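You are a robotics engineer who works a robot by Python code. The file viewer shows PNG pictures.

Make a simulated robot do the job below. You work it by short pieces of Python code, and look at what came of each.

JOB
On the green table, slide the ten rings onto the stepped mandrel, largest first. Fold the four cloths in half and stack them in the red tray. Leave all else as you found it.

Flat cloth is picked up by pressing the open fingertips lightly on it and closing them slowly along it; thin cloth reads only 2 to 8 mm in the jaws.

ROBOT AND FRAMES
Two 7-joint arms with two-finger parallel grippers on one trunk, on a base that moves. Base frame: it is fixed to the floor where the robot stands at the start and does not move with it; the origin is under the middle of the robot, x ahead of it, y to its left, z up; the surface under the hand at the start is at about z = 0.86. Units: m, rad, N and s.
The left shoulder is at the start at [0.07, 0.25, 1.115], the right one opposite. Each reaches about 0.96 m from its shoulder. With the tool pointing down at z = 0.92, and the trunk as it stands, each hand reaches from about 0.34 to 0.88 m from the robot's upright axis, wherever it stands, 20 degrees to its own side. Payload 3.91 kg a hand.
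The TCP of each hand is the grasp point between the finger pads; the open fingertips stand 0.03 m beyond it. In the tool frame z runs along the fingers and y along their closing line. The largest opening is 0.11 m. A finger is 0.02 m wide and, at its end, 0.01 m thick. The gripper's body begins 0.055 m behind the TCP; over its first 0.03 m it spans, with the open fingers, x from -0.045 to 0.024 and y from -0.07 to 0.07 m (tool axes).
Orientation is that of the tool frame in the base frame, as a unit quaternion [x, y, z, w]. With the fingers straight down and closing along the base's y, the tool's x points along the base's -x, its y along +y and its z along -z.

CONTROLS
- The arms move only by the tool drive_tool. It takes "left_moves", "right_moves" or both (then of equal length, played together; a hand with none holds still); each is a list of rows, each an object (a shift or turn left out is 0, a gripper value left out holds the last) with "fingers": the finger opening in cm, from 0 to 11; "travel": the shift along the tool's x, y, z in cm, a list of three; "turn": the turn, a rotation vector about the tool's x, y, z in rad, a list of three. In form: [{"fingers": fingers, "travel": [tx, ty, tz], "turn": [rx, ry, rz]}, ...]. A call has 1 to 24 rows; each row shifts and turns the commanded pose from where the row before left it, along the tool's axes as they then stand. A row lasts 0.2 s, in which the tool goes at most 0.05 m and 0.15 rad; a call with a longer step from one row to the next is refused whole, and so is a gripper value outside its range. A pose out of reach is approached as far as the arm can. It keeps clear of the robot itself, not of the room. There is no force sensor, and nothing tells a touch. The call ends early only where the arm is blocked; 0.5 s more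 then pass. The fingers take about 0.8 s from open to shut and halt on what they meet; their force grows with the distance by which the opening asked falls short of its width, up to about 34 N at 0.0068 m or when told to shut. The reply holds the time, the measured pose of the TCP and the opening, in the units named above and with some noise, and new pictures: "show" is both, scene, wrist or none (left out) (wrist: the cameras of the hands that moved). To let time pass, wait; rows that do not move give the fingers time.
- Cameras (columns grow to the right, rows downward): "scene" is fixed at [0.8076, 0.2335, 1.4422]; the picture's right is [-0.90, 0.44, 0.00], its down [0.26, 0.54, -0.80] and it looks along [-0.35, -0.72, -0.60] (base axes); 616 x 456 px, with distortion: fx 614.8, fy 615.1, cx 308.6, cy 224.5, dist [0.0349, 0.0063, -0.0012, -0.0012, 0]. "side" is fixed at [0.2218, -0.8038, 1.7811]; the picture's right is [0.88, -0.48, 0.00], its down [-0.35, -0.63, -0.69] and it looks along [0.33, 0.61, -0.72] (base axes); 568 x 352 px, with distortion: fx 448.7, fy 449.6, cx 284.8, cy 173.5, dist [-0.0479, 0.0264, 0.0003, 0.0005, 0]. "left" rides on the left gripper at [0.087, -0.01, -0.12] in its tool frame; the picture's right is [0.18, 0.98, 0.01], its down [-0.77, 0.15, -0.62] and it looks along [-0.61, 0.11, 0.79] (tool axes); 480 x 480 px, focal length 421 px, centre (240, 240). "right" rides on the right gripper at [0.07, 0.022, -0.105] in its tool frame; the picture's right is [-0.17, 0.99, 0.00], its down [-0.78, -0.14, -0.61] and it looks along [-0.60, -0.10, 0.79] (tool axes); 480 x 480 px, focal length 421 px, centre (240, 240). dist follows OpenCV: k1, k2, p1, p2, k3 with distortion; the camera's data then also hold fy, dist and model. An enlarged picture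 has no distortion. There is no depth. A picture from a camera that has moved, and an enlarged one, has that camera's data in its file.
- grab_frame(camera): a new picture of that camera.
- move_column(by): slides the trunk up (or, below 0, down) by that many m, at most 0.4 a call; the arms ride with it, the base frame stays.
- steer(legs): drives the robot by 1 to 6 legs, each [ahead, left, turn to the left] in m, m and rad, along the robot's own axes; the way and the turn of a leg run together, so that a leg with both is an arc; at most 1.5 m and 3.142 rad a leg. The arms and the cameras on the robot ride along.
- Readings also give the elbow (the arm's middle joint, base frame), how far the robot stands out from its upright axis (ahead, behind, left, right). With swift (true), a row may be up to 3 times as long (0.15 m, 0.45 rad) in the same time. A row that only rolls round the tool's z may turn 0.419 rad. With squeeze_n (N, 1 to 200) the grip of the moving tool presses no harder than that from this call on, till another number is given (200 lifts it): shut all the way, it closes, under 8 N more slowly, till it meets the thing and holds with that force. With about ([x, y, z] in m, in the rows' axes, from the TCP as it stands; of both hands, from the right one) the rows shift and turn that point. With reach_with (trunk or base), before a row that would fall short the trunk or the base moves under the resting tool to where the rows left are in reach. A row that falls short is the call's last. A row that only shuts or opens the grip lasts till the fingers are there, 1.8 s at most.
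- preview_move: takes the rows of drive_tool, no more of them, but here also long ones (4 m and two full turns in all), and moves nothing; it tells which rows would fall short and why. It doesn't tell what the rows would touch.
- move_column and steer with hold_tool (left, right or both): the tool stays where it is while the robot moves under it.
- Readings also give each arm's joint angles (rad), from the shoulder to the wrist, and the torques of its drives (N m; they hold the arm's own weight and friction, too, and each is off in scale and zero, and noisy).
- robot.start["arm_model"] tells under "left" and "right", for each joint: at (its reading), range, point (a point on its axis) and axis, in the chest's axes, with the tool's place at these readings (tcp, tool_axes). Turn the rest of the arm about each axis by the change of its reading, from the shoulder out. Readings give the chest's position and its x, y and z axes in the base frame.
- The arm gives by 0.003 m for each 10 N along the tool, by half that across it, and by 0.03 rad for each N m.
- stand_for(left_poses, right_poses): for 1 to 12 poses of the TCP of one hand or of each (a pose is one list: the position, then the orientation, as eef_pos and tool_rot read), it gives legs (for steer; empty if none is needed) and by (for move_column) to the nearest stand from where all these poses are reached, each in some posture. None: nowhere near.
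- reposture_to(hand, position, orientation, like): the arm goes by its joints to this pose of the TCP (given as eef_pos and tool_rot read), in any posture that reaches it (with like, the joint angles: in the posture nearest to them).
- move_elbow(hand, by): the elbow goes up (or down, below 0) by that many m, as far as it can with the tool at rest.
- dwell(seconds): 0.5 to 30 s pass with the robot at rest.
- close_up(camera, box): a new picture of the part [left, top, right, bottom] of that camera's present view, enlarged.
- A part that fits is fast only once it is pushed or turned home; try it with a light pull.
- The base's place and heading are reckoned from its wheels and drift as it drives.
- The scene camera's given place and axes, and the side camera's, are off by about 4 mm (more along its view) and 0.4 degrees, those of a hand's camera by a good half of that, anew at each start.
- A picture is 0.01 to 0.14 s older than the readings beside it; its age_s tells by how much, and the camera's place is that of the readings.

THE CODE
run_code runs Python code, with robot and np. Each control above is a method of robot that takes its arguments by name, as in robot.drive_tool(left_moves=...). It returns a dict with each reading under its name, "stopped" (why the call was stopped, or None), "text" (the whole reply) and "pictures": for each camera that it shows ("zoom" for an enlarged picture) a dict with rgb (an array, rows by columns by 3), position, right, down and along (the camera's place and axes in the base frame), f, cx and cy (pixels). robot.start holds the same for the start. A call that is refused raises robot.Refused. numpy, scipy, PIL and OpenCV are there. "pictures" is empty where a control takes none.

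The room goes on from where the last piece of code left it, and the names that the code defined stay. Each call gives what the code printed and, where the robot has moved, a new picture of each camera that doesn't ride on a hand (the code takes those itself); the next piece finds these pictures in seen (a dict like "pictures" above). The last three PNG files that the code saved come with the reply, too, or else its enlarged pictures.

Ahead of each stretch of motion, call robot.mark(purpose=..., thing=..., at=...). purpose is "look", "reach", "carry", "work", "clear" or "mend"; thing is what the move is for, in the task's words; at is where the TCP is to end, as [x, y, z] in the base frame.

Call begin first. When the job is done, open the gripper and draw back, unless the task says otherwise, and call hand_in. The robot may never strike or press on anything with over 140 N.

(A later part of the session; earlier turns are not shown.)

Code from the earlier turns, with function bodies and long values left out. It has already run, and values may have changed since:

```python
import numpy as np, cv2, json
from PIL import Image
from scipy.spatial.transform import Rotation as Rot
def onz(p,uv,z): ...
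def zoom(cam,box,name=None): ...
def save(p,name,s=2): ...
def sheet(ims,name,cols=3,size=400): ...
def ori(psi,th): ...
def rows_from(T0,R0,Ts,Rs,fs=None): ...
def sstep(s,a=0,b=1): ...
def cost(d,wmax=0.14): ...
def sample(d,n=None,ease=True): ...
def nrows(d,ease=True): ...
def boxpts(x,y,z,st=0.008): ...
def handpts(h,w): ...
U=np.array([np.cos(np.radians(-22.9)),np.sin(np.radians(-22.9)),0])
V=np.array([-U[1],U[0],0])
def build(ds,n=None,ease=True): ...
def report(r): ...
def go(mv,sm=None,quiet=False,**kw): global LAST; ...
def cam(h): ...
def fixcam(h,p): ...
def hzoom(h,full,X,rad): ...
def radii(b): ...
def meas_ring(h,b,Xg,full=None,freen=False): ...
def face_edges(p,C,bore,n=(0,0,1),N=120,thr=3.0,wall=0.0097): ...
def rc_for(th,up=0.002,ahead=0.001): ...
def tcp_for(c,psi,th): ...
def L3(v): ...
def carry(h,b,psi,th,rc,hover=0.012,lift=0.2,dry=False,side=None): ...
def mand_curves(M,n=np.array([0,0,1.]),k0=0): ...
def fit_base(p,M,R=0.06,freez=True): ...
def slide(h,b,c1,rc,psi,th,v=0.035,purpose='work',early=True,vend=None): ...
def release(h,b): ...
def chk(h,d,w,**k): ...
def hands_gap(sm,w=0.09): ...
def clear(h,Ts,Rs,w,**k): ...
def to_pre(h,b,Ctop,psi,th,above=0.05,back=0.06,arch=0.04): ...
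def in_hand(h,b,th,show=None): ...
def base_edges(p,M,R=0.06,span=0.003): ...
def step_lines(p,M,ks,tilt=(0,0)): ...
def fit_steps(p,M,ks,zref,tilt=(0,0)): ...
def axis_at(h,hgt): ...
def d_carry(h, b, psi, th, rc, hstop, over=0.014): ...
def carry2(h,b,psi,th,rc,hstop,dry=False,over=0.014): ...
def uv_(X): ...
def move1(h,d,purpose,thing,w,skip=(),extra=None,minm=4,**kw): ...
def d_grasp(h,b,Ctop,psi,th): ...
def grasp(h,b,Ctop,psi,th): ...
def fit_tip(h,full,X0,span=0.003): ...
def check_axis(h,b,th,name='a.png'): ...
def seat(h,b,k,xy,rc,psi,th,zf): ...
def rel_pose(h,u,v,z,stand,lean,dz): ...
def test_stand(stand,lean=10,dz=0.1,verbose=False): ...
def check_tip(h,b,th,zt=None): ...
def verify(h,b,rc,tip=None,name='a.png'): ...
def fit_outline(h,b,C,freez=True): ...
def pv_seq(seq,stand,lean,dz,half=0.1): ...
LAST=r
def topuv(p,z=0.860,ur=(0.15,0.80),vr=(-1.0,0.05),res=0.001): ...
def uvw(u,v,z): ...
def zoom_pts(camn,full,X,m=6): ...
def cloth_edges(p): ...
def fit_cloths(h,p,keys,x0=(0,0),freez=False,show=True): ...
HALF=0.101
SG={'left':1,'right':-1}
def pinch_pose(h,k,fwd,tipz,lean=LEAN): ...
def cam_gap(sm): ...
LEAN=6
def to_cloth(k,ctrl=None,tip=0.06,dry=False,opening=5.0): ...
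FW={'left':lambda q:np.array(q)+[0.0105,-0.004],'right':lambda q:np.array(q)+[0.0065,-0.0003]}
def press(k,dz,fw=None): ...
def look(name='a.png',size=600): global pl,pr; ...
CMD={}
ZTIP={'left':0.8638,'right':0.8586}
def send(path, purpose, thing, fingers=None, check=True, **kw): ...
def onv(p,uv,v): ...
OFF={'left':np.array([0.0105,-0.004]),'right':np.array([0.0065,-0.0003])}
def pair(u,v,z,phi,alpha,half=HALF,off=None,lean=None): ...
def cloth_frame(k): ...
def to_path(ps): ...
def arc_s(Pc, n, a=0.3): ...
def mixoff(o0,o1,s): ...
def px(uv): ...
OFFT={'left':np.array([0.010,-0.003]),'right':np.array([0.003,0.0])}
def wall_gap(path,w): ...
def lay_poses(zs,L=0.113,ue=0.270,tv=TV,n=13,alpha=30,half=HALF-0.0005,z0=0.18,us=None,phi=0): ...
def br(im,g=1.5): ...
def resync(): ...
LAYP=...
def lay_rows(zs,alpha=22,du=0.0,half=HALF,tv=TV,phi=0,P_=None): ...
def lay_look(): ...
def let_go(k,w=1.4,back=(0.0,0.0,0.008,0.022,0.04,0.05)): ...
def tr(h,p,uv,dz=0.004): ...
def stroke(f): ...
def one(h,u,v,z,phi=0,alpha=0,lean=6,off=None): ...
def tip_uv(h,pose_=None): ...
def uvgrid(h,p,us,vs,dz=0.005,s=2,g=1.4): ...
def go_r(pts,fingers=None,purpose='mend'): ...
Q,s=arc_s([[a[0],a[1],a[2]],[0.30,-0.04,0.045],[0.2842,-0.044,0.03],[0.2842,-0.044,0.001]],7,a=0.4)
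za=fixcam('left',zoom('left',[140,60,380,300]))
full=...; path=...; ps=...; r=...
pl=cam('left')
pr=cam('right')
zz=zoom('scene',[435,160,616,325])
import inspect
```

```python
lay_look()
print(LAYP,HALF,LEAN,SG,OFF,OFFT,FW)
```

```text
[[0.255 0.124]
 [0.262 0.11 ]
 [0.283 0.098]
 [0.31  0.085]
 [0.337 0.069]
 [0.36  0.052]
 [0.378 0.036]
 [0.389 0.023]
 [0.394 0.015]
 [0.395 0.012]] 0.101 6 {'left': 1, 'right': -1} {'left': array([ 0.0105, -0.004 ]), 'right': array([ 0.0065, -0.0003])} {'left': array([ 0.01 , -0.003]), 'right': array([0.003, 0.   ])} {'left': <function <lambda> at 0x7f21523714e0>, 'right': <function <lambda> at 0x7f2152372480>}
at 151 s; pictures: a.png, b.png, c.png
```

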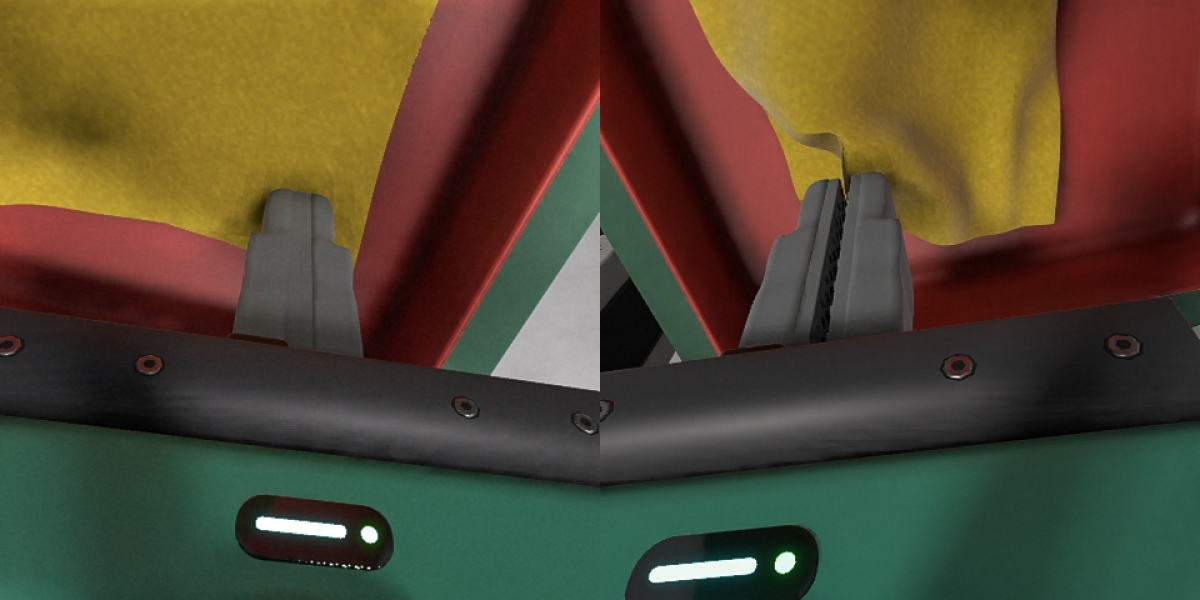

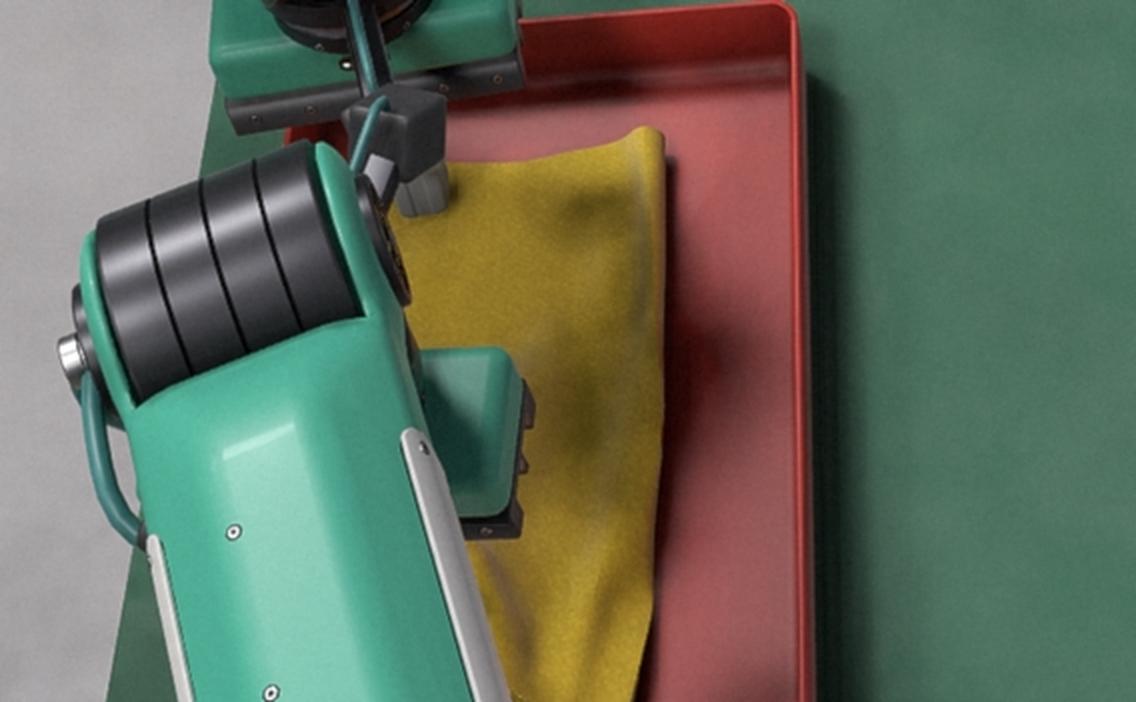

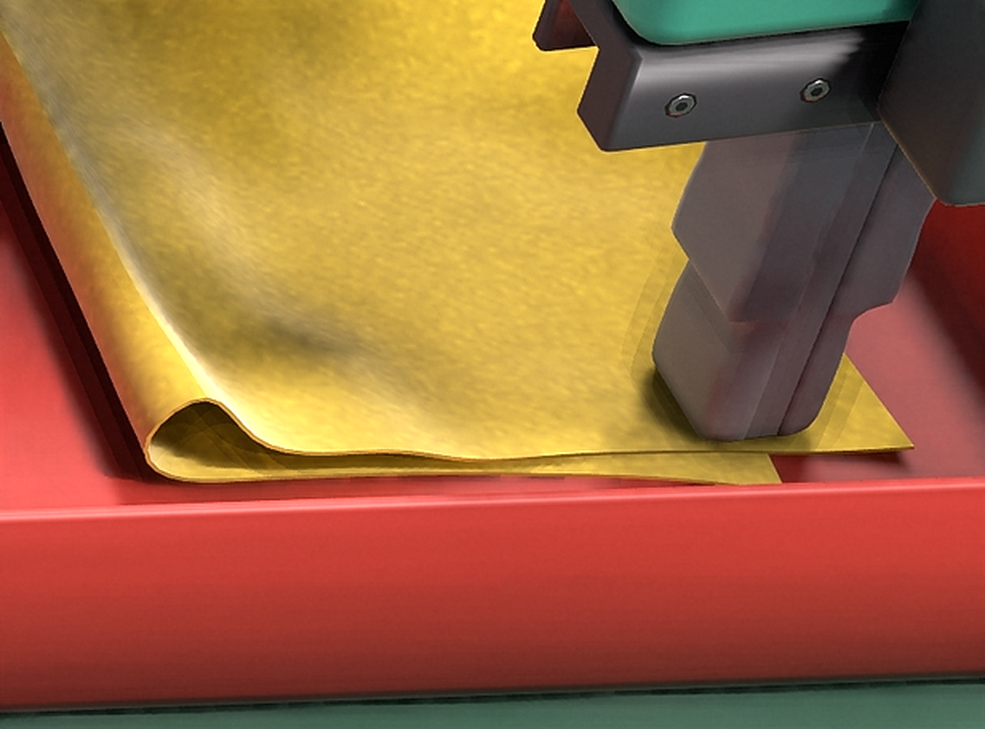

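```python
zz=zoom('scene',[475,260,595,335]);print(zz['rgb'].shape)
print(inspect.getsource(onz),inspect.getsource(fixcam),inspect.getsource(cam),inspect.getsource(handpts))
P_=np.array([(913,447),(779,480),(765,455),(146,450),(700,438),(805,433),(655,375),(848,355)])/1.6
for z in(0.863,0.866):print(uv_(onz(zz,P_,z)).round(4).tolist())
print(tr('left',pl,[(437,0),(405,100),(385,175),(365,255),(240,247),(120,215),(0,205),(265,200),(330,200)]))
save(uvgrid('left',pl,np.arange(0.24,0.34,0.01),np.arange(-0.12,-0.02,0.01)),'b.png')
print(LAST['left_joint angles'],[j['range'] for j in robot.start['arm_model']['left']['joints']] if 'joints' in robot.start['arm_model']['left'] else robot.start['arm_model']['left'])
```

```text
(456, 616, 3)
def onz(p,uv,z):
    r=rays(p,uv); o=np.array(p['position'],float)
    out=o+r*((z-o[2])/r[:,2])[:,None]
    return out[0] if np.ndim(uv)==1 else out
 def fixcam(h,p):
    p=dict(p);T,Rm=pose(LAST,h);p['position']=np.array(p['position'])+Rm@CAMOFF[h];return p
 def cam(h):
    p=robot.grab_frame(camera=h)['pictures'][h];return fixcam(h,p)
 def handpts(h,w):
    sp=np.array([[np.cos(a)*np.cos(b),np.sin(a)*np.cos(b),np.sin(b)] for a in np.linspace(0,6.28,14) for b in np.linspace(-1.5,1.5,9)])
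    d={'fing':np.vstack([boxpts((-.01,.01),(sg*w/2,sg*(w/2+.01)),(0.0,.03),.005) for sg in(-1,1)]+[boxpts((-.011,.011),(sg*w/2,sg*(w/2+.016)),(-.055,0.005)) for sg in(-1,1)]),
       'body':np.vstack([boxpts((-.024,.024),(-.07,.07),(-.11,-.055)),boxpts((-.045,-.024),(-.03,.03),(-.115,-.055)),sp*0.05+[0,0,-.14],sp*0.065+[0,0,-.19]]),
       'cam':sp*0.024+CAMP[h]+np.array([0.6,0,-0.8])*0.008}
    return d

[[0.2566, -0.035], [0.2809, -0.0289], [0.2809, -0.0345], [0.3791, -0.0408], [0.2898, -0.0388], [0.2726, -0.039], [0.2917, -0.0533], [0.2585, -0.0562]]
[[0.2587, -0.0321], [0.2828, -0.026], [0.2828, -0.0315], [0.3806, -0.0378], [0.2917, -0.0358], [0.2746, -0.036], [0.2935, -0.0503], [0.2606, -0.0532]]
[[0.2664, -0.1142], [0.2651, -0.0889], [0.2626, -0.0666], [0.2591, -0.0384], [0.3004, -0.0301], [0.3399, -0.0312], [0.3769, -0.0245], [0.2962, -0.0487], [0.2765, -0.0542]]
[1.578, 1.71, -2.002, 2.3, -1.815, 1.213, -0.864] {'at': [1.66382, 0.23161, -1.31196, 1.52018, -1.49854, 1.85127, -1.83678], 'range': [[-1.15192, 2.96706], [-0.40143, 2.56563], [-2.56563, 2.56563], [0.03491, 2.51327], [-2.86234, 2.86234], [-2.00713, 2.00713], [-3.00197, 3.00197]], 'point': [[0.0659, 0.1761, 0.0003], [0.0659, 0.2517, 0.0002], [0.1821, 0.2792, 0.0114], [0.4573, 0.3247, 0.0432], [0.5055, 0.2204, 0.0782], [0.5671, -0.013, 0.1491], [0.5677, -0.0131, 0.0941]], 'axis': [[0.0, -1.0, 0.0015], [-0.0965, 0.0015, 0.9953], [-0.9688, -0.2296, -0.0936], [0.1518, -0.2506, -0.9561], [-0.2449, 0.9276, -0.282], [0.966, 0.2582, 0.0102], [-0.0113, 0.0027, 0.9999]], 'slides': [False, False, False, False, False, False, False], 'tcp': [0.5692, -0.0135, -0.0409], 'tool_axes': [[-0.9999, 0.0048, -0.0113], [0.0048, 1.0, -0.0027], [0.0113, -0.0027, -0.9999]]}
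at 151 s; pictures: b.png
```

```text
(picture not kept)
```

```python
from scipy.spatial.transform import Slerp
def lpose(u,v,z,th=0,phi=0):
    w=-(np.cos(np.radians(phi))*U+np.sin(np.radians(phi))*V);Rm=ori(np.degrees(np.arctan2(w[1],w[0])),th)
    return uvw(u+OFFT['left'][0],v+OFFT['left'][1],ZTIP['left']+z)-0.03*Rm[:,2],Rm
T1,R1=lpose(0.2665,-0.0545,0.012,0,6)
T0,R0_=CMD['left'];sl=Slerp([0,1],Rot.from_matrix([R0_,R1]))
Ts=[T0+[0,0,0.010]];Rs=[R0_]
for i in range(1,13):
    s=i/12;Ts.append((T0+[0,0,0.011])*(1-s)+T1*s+np.array([0,0,0.012*np.sin(np.pi*s)]));Rs.append(sl(s).as_matrix())
path={'left':(Ts,Rs)};fs=[None,None]+list(np.linspace(0.4,3.0,8))+[3.0]*3
print(np.degrees(Rot.from_matrix(R0_.T@R1).magnitude()),wall_gap(path,0.03),hands_gap(path,0.03))
mv={'left_moves':rows_from(*CMD['left'],Ts,Rs,fs)};print(robot.preview_move(**mv)['text'])
```

```text
89.07101279838925 {'left': 'wall 10 low 12 mandrel 293'} 0.017
every row is in reach
at 151 s; pictures: scene, side
```

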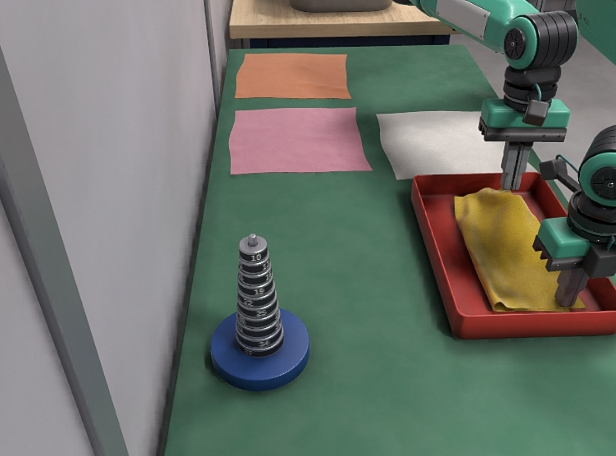

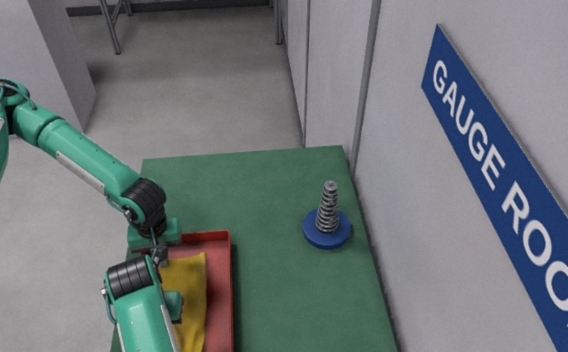

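```python
print([hands_gap({'left':([t],[a])},0.03) for t,a in zip([T0]+Ts,[R0_]+Rs)])
```

```text
[np.float64(0.022), np.float64(0.017), np.float64(0.021), np.float64(0.028), np.float64(0.039), np.float64(0.049), np.float64(0.061), np.float64(0.057), np.float64(0.053), np.float64(0.052), np.float64(0.055), np.float64(0.056), np.float64(0.053), np.float64(0.051)]
at 151 s; pictures: none, as the robot has not moved
```

```python
r=send(path,'mend','yellow cloth',fingers=fs);print(tip_uv('left'))
look();zz=zoom('scene',[475,260,595,335]);save(br(zz['rgb']),'c.png',1.6)
save(uvgrid('left',pl,np.arange(0.25,0.31,0.01),np.arange(-0.10,-0.01,0.01),s=1),'b.png')
```

```text
left [ 0.2331 -0.1611  0.906 ] [163.3   0.3] w 0.0304 err mm [ 0.8 -0.5  0.2] rot [0.05 0.34 0.22] q [ 1.52  1.71 -1.94  2.39 -1.88  1.28 -2.32] tq [ 4.6  1.4  8.6  3.2 -0.4  0.   0. ]
right [ 0.194  -0.3402  0.9492] [62.9  5.1] w 0.002  q [ 1.36 -0.27 -1.62  1.62 -1.81  1.51  0.41] tq [21.  -4.6  8.7  2.2 -0.2 -0.  -0. ]
t 154.3 stopped None chest [-0.2179, -0.4388, 1.2154]
[ 0.2672 -0.0547  0.0122]
at 154 s; pictures: scene, side, a.png, c.png, b.png
```

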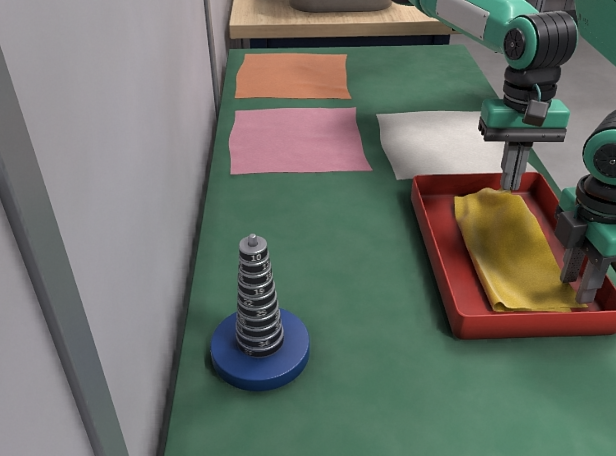

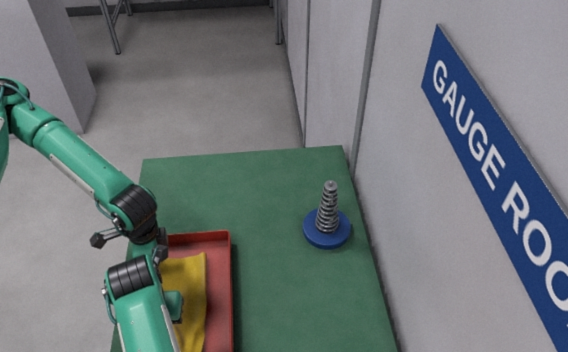

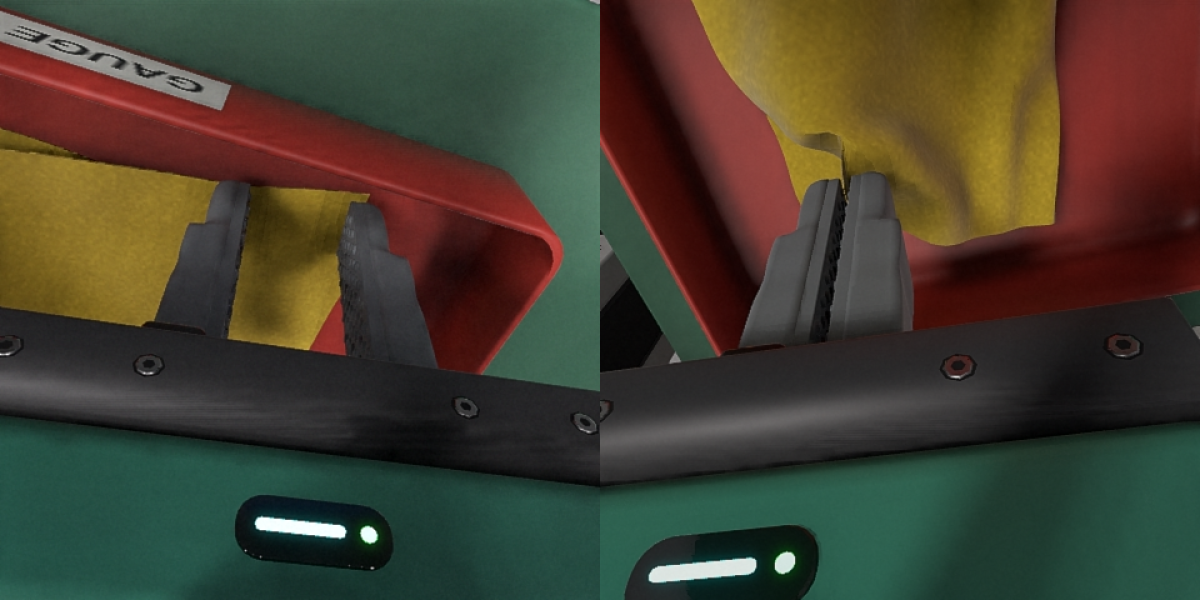

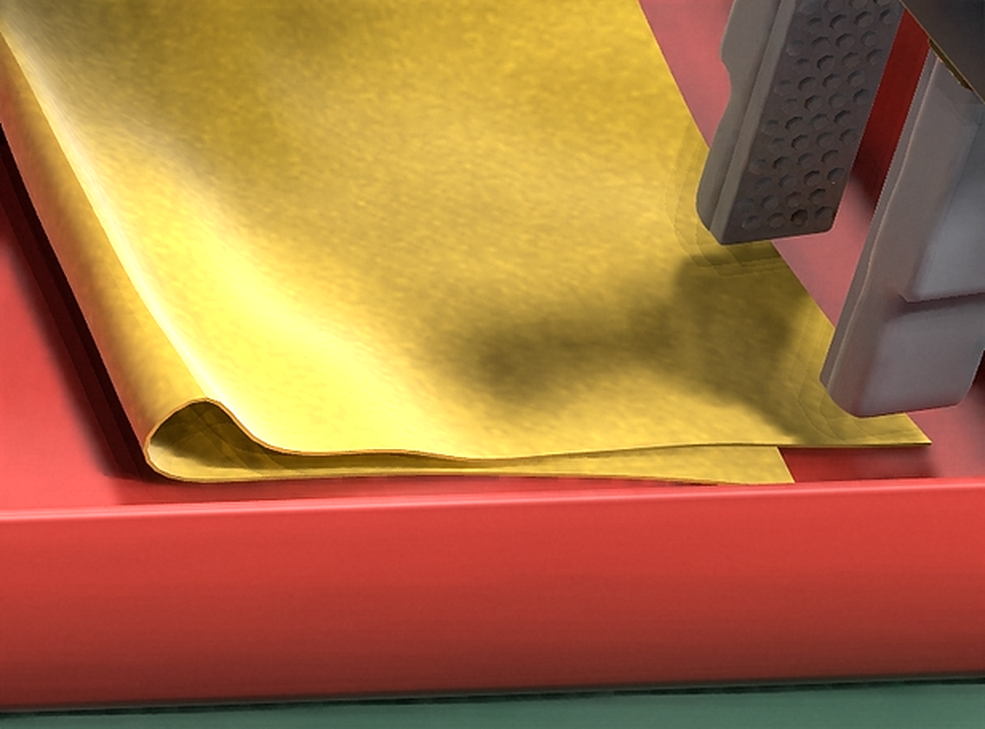

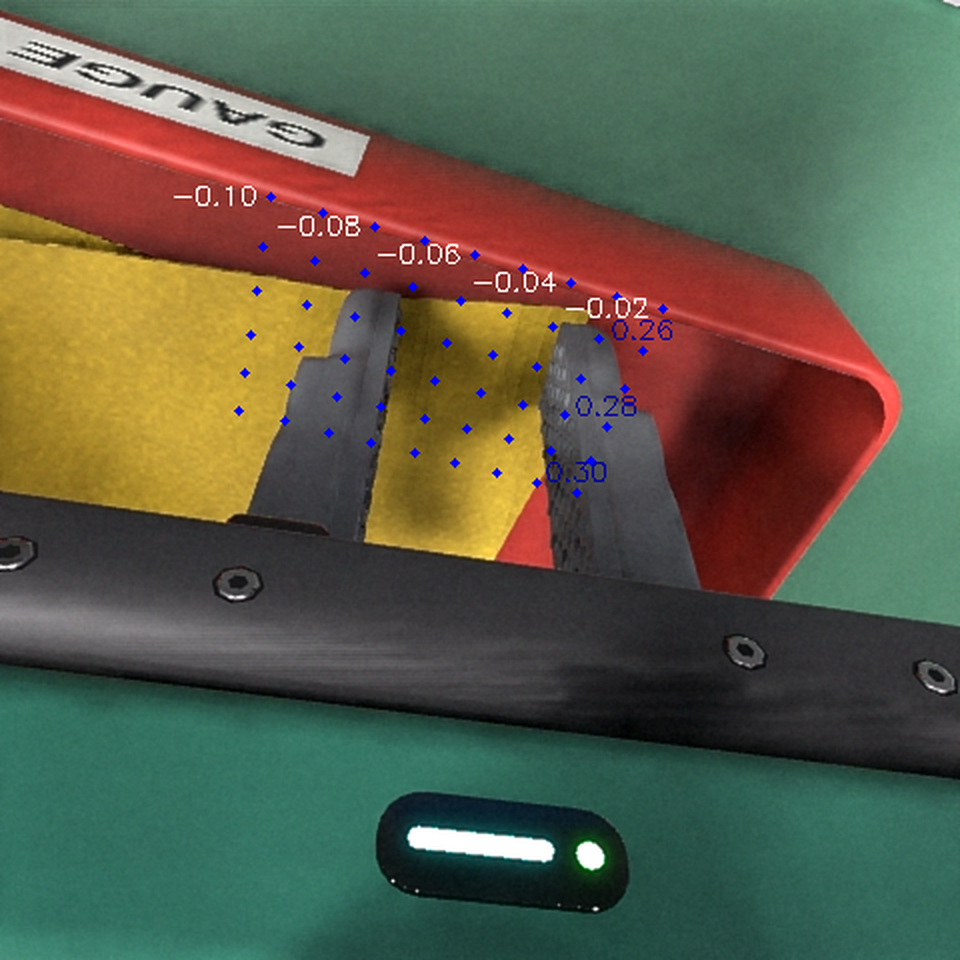

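```python
ps=[lpose(0.2635,-0.0565,0.007,0,6),lpose(0.262,-0.0575,0.003,0,6),lpose(0.262,-0.0575,0.001,0,6),lpose(0.262,-0.0575,0.0002,0,6)]
path={'left':([p[0] for p in ps],[p[1] for p in ps])};print(wall_gap(path,0.03))
r=send(path,'mend','yellow cloth');print(tip_uv('left'))
look();zz=zoom('scene',[515,270,615,335]);save(br(zz['rgb']),'c.png',1.6)
```

```text
{'left': 'wall 12 low 2 mandrel 327'}
left [ 0.2277 -0.162   0.8966] [ 1.634e+02 -1.000e-01] w 0.0301 err mm [ 0.7 -0.4  2.6] rot [ 0.1  -0.13  0.35] q [ 1.5   1.7  -1.96  2.39 -1.92  1.25 -2.29] tq [ 2.3  1.4  5.7  2.9 -0.3 -0.1  0. ]
right [ 0.1936 -0.3402  0.9492] [62.9  5.1] w 0.002  q [ 1.36 -0.27 -1.62  1.62 -1.81  1.51  0.4 ] tq [20.7 -4.5  8.7  2.1 -0.1 -0.  -0. ]
t 155.5 stopped None chest [-0.2187, -0.4388, 1.2154]
[ 0.2628 -0.0576  0.0028]
at 155 s; pictures: scene, side, a.png, c.png
```

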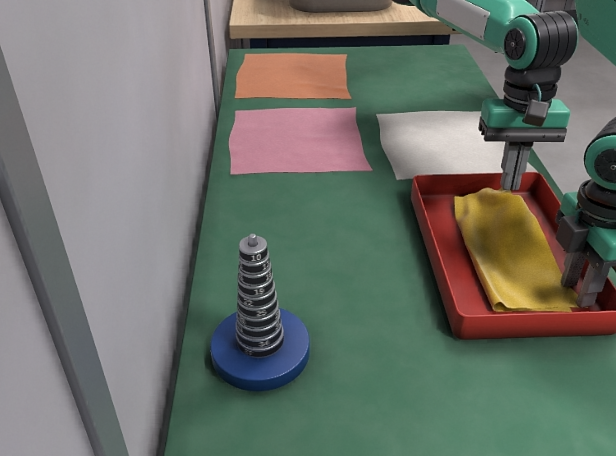

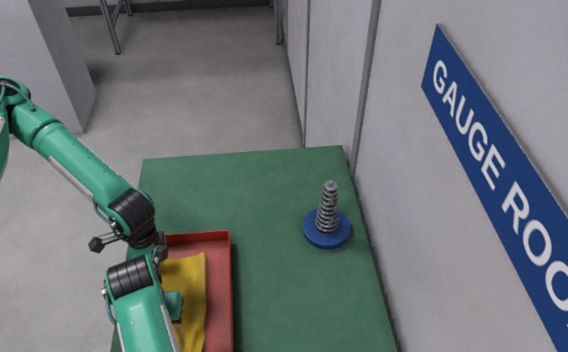

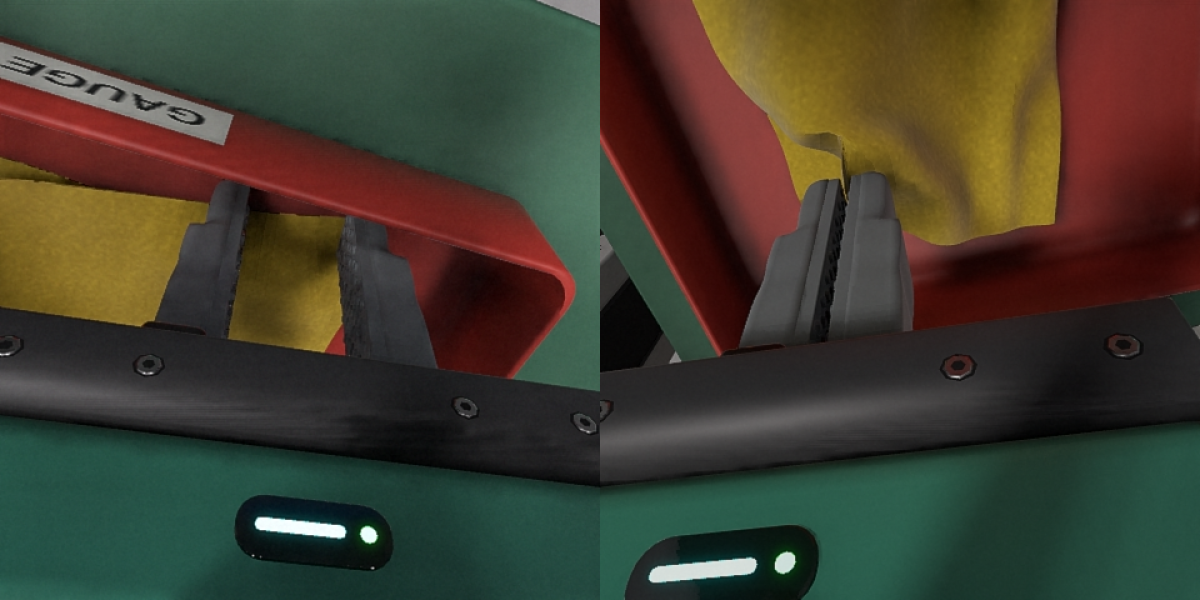

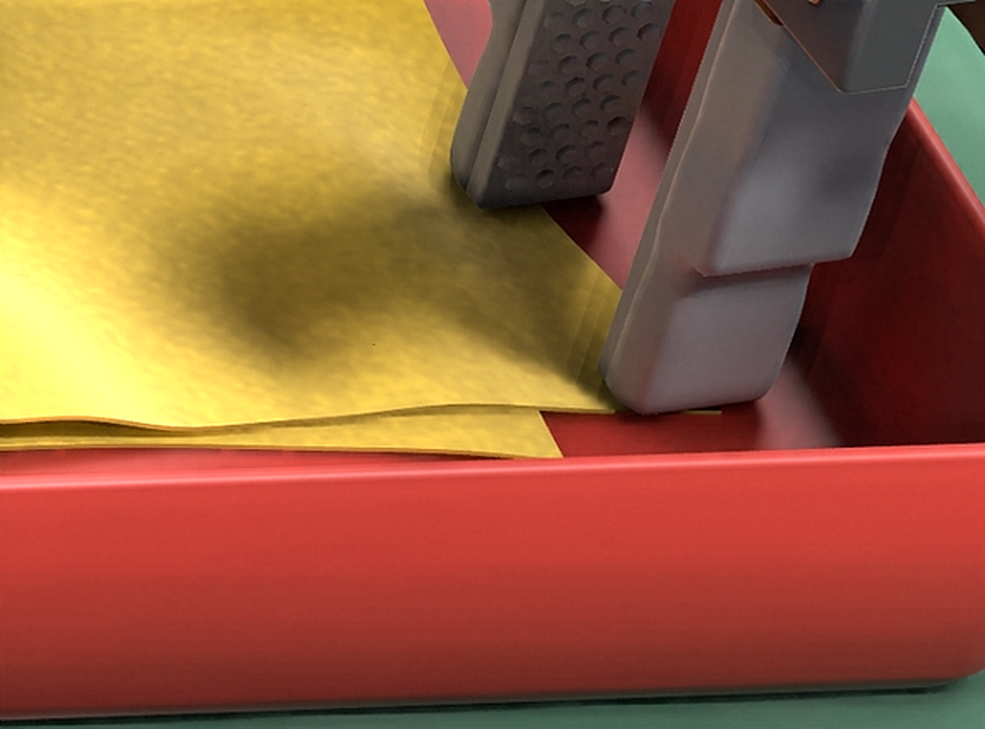

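```python
ws=[2.6,2.2,1.8,1.4,1.0,0.6,0.0,0.0,0.0]
dv=np.array([np.sin(np.radians(6)),-np.cos(np.radians(6))])
ps=[]
for w in ws:
    q=np.array([0.262,-0.0575])+dv*min(3.0-w,2.8)/200*0.8;ps.append(lpose(q[0],q[1],0.0002,0,6))
path={'left':([p[0] for p in ps],[p[1] for p in ps])}
r=send(path,'mend','yellow cloth',fingers=ws);print(tip_uv('left'))
look();zz=zoom('scene',[515,260,615,325]);save(br(zz['rgb']),'c.png',1.6)
```

```text
left [ 0.2248 -0.1725  0.8968] [163.4  -0.2] w 0.0018 err mm [ 1.  -0.2  2.8] rot [-0.03 -0.23  0.35] q [ 1.49  1.68 -1.96  2.41 -1.93  1.25 -2.25] tq [ 3.6  1.8  6.3  3.1 -0.3 -0.2  0. ]
right [ 0.1939 -0.3401  0.9491] [62.9  5.1] w 0.002  q [ 1.36 -0.27 -1.62  1.62 -1.81  1.51  0.4 ] tq [21.6 -3.8  9.1  2.1 -0.2  0.   0. ]
t 157.3 stopped None chest [-0.2182, -0.4388, 1.2153]
[ 0.2643 -0.0684  0.003 ]
at 157 s; pictures: scene, side, a.png, c.png
```

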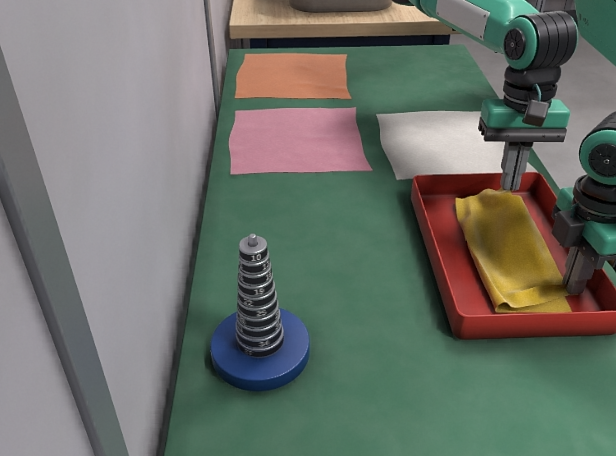

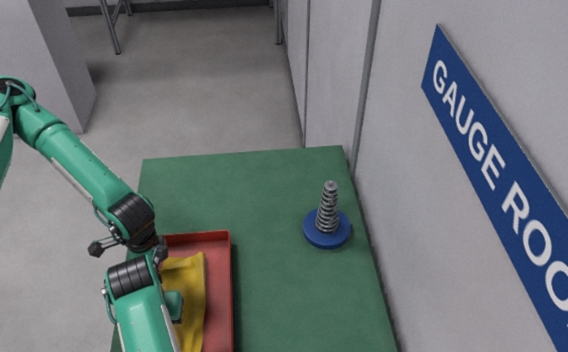

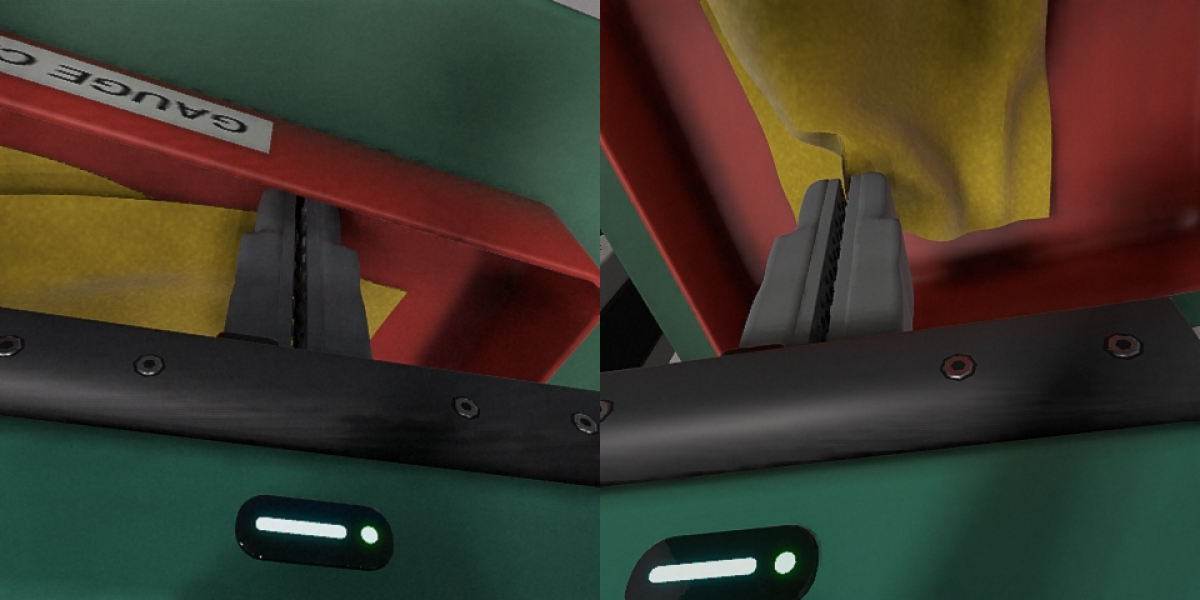

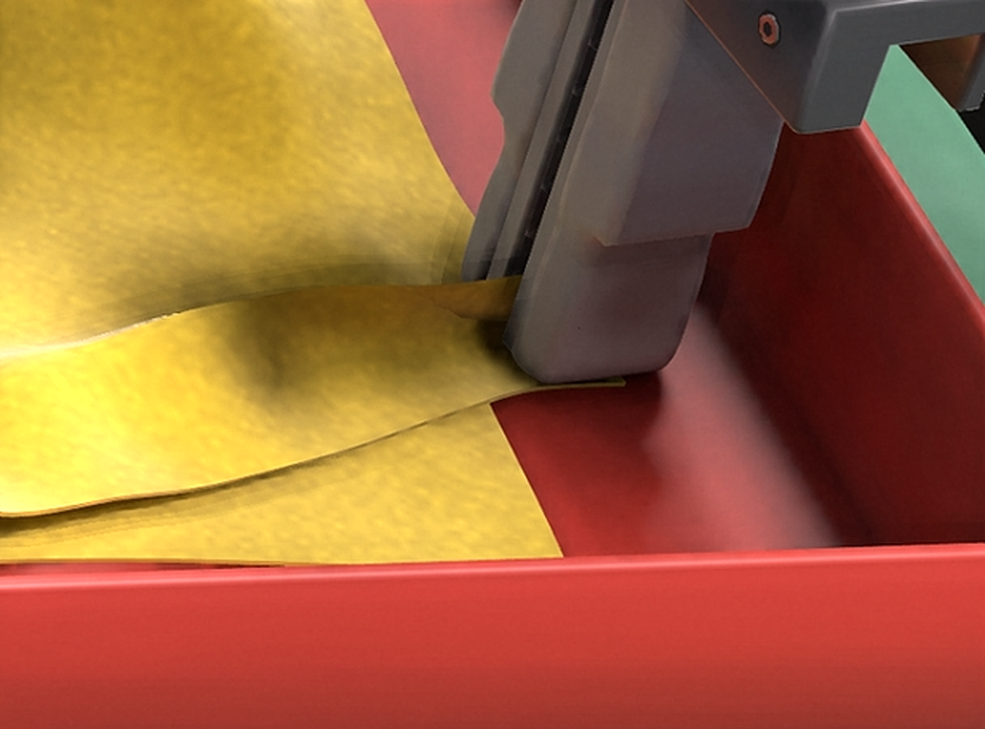

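```python
print('L lower',tr('left',pl,[(406,292),(365,282),(145,198),(70,170),(0,146)],0.003))
print('R lower',tr('right',pr,[(100,0),(140,80),(170,150),(195,212)],0.003),'fold',tr('right',pr,[(448,0),(447,100),(449,216)],0.007))
def rpose(u,v,z,phi=-4,alpha=0,lean=5): return one('right',u,v,z,phi,alpha,lean)
def two(L_,R_):
    a=[lpose(*q) for q in L_];b=[rpose(*q) for q in R_]
    return {'left':([p[0] for p in a],[p[1] for p in a]),'right':([p[0] for p in b],[p[1] for p in b])}
Lq,s=arc_s(np.array([[0.2632,-0.0686,0.003],[0.275,-0.0686,0.045],[0.32,-0.067,0.115],[0.378,-0.066,0.118]]),12)
Rq,s2=arc_s(np.array([[0.308,-0.2354,0.061],[0.32,-0.238,0.068],[0.35,-0.25,0.105],[0.394,-0.252,0.101]]),12)
L_=[(*q,25*t,6-5*t) for q,t in zip(Lq,s)];R_=[(*q,-4+3*t,0,5) for q,t in zip(Rq,s2)]
path=two(L_,R_);print(np.round(np.linalg.norm(Lq-Rq,axis=1),3),wall_gap(path,0.002),hands_gap(path,0.002))
mv={h+'_moves':rows_from(*CMD[h],*path[h]) for h in path};print(robot.preview_move(**mv)['text'])
```

```text
L lower [[0.28, -0.0229], [0.2802, -0.0385], [0.2699, -0.1165], [0.2671, -0.1394], [0.2653, -0.1595]]
R lower [[0.2663, -0.1726], [0.2692, -0.1997], [0.2701, -0.2266], [0.2704, -0.2538]] fold [[0.3802, -0.2011], [0.3768, -0.233], [0.3731, -0.2793]]
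[0.182 0.182 0.182 0.182 0.183 0.183 0.184 0.186 0.187 0.187 0.187 0.187] {'left': 'wall 16 low 9 mandrel 169', 'right': 'wall 57 low 63 mandrel 288'} 0.027
every row is in reach
at 157 s; pictures: scene, side
```

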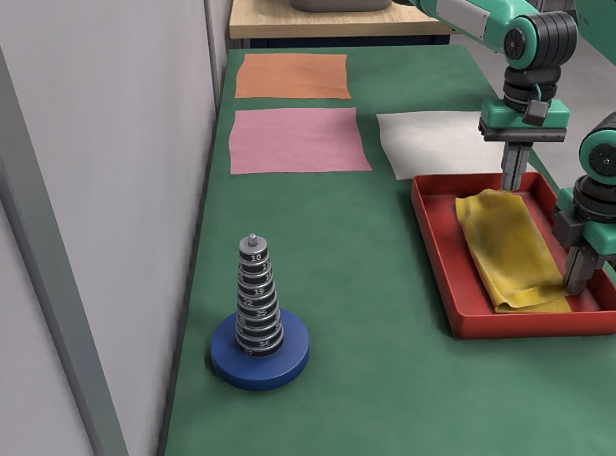

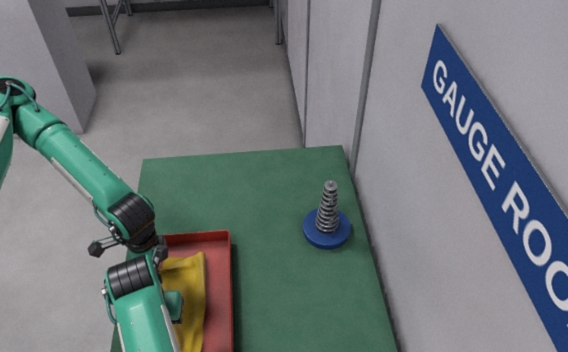

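```python
r=send(path,'mend','yellow cloth');print(tip_uv('left'),tip_uv('right'))
look();zz=zoom('scene',[420,130,615,335]);save(br(zz['rgb']),'c.png',1.6)
```

```text
left [ 0.3432 -0.2192  1.0084] [158.2  25.2] w 0.0018 err mm [ 0.9  0.1 -0.6] rot [0.39 0.11 0.08] q [ 1.7   1.26 -1.82  1.92 -1.31  1.79 -2.46] tq [15.8 -0.9 10.3  0.9 -0.2  0.3  0. ]
right [ 0.2673 -0.3885  0.988 ] [66.   5.1] w 0.002 err mm [ 0.7  0.5 -1.5] rot [ 0.18  0.2  -0.11] q [ 1.43 -0.2  -1.53  1.51 -1.73  1.54  0.15] tq [24.4 -3.4  8.8  1.3 -0.2 -0.  -0. ]
t 160.2 stopped None chest [-0.2167, -0.4394, 1.2162]
[ 0.3787 -0.0655  0.1175] [ 0.3943 -0.2512  0.0995]
at 160 s; pictures: scene, side, a.png, c.png
```

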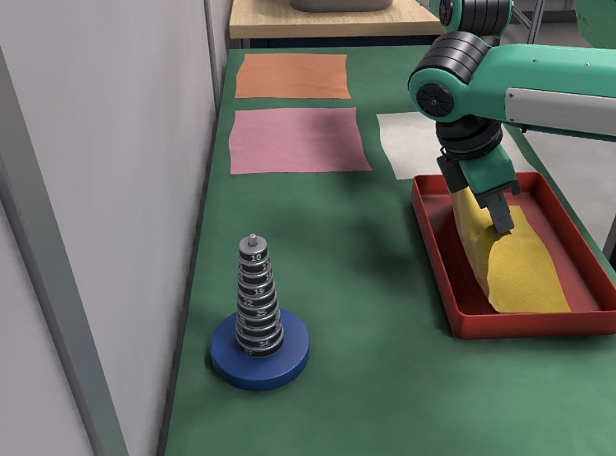

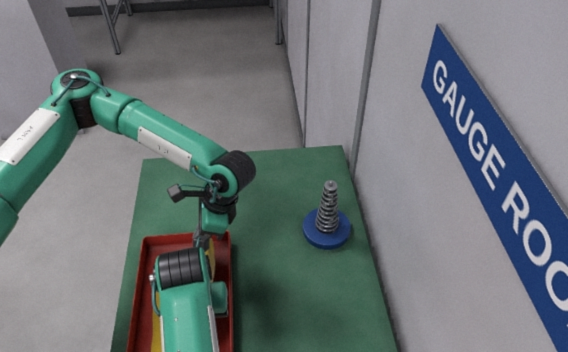

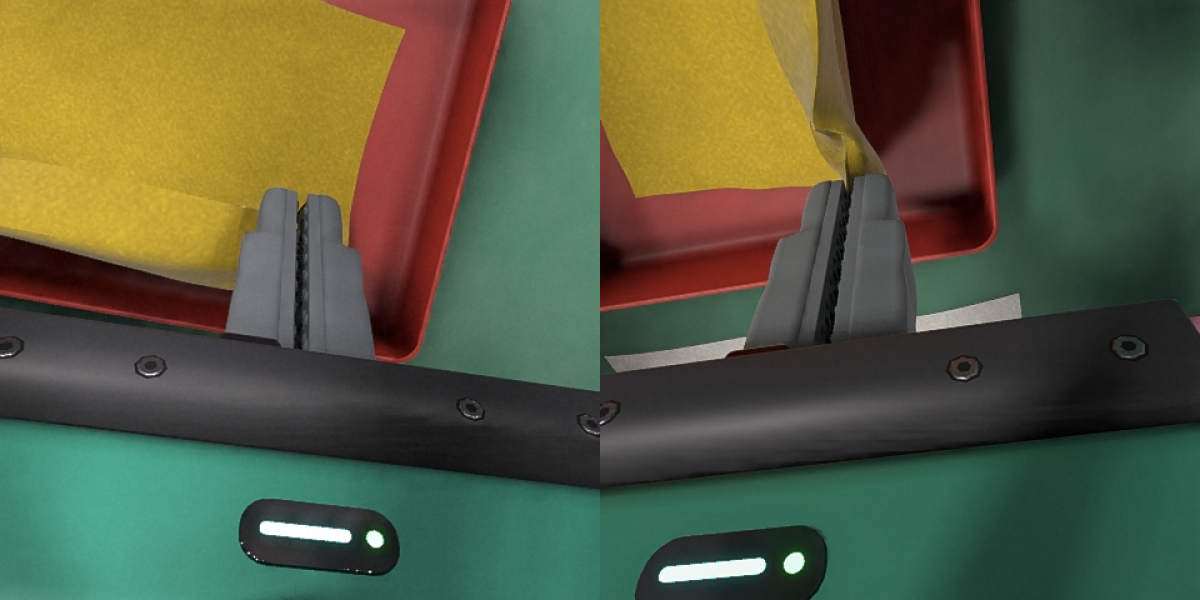

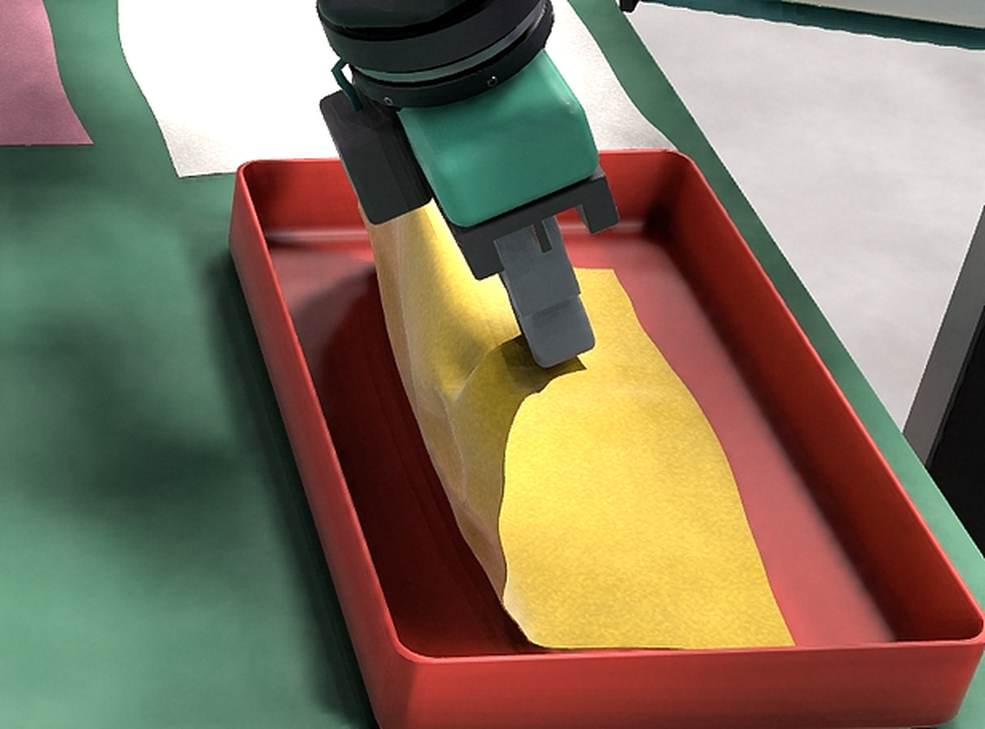

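```python
print('L lower',tr('left',pl,[(405,29),(325,2),(372,120),(350,220)],0.003))
print('R lower',tr('right',pr,[(36,196),(18,160),(2,122),(120,190),(210,186)],0.003))
print(uv_(onz(zz,np.array([(612,268),(793,642),(722,440),(540,645),(600,648)])/1.6,0.863)).round(4))
```

```text
L lower [[0.2822, -0.0204], [0.2785, -0.0625], [0.3281, -0.0275], [0.3808, -0.0282]]
R lower [[0.2696, -0.2635], [0.2695, -0.245], [0.2707, -0.2272], [0.3119, -0.2683], [0.356, -0.2746]]
[[ 0.2684 -0.2692]
 [ 0.2793 -0.0301]
 [ 0.263  -0.146 ]
 [ 0.3733 -0.0335]
 [ 0.3516 -0.0308]]
at 160 s; pictures: none, as the robot has not moved
```

```python
Lq,s=arc_s(np.array([[0.378,-0.066,0.118],[0.352,-0.064,0.095],[0.297,-0.062,0.05],[0.283,-0.061,0.009]]),13)
Rq,s2=arc_s(np.array([[0.394,-0.252,0.101],[0.368,-0.252,0.08],[0.316,-0.251,0.04],[0.3005,-0.251,0.009]]),13)
L_=[(*q,25*(1-t),1) for q,t in zip(Lq,s)];R_=[(*q,-1,0,5) for q,t in zip(Rq,s2)]
path=two(L_,R_);print(np.round(np.linalg.norm(Lq-Rq,axis=1),3),wall_gap(path,0.002),hands_gap(path,0.002))
r=send(path,'mend','yellow cloth');print(tip_uv('left'),tip_uv('right'))
look();zz=zoom('scene',[430,160,615,335]);save(br(zz['rgb']),'c.png',1.6)
```

```text
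[0.188 0.188 0.188 0.189 0.189 0.19  0.19  0.19  0.19  0.191 0.191 0.191
 0.191] {'left': 'wall 36 low 11 mandrel 172', 'right': 'wall 35 low 10 mandrel 290'} 0.03
left [ 0.2456 -0.1732  0.9035] [ 1.584e+02 -1.000e-01] w 0.0018 err mm [ 0.6 -0.2  0.7] rot [-0.02 -0.11  0.34] q [ 1.49  1.65 -1.92  2.36 -1.88  1.27 -2.37] tq [ 6.2  2.2  8.3  3.2 -0.4  0.2  0.1]
right [ 0.1817 -0.3506  0.8965] [66.   5.2] w 0.002 err mm [ 0.8  1.1 -1. ] rot [ 0.34  0.16 -0.11] q [ 1.29 -0.24 -1.7   1.64 -1.88  1.44  0.36] tq [21.2 -5.3  8.3  3.3 -0.1  0.1 -0. ]
t 163.4 stopped None chest [-0.2181, -0.4387, 1.2162]
[ 0.2837 -0.061   0.0097] [ 0.3007 -0.2495  0.008 ]
at 163 s; pictures: scene, side, a.png, c.png
```

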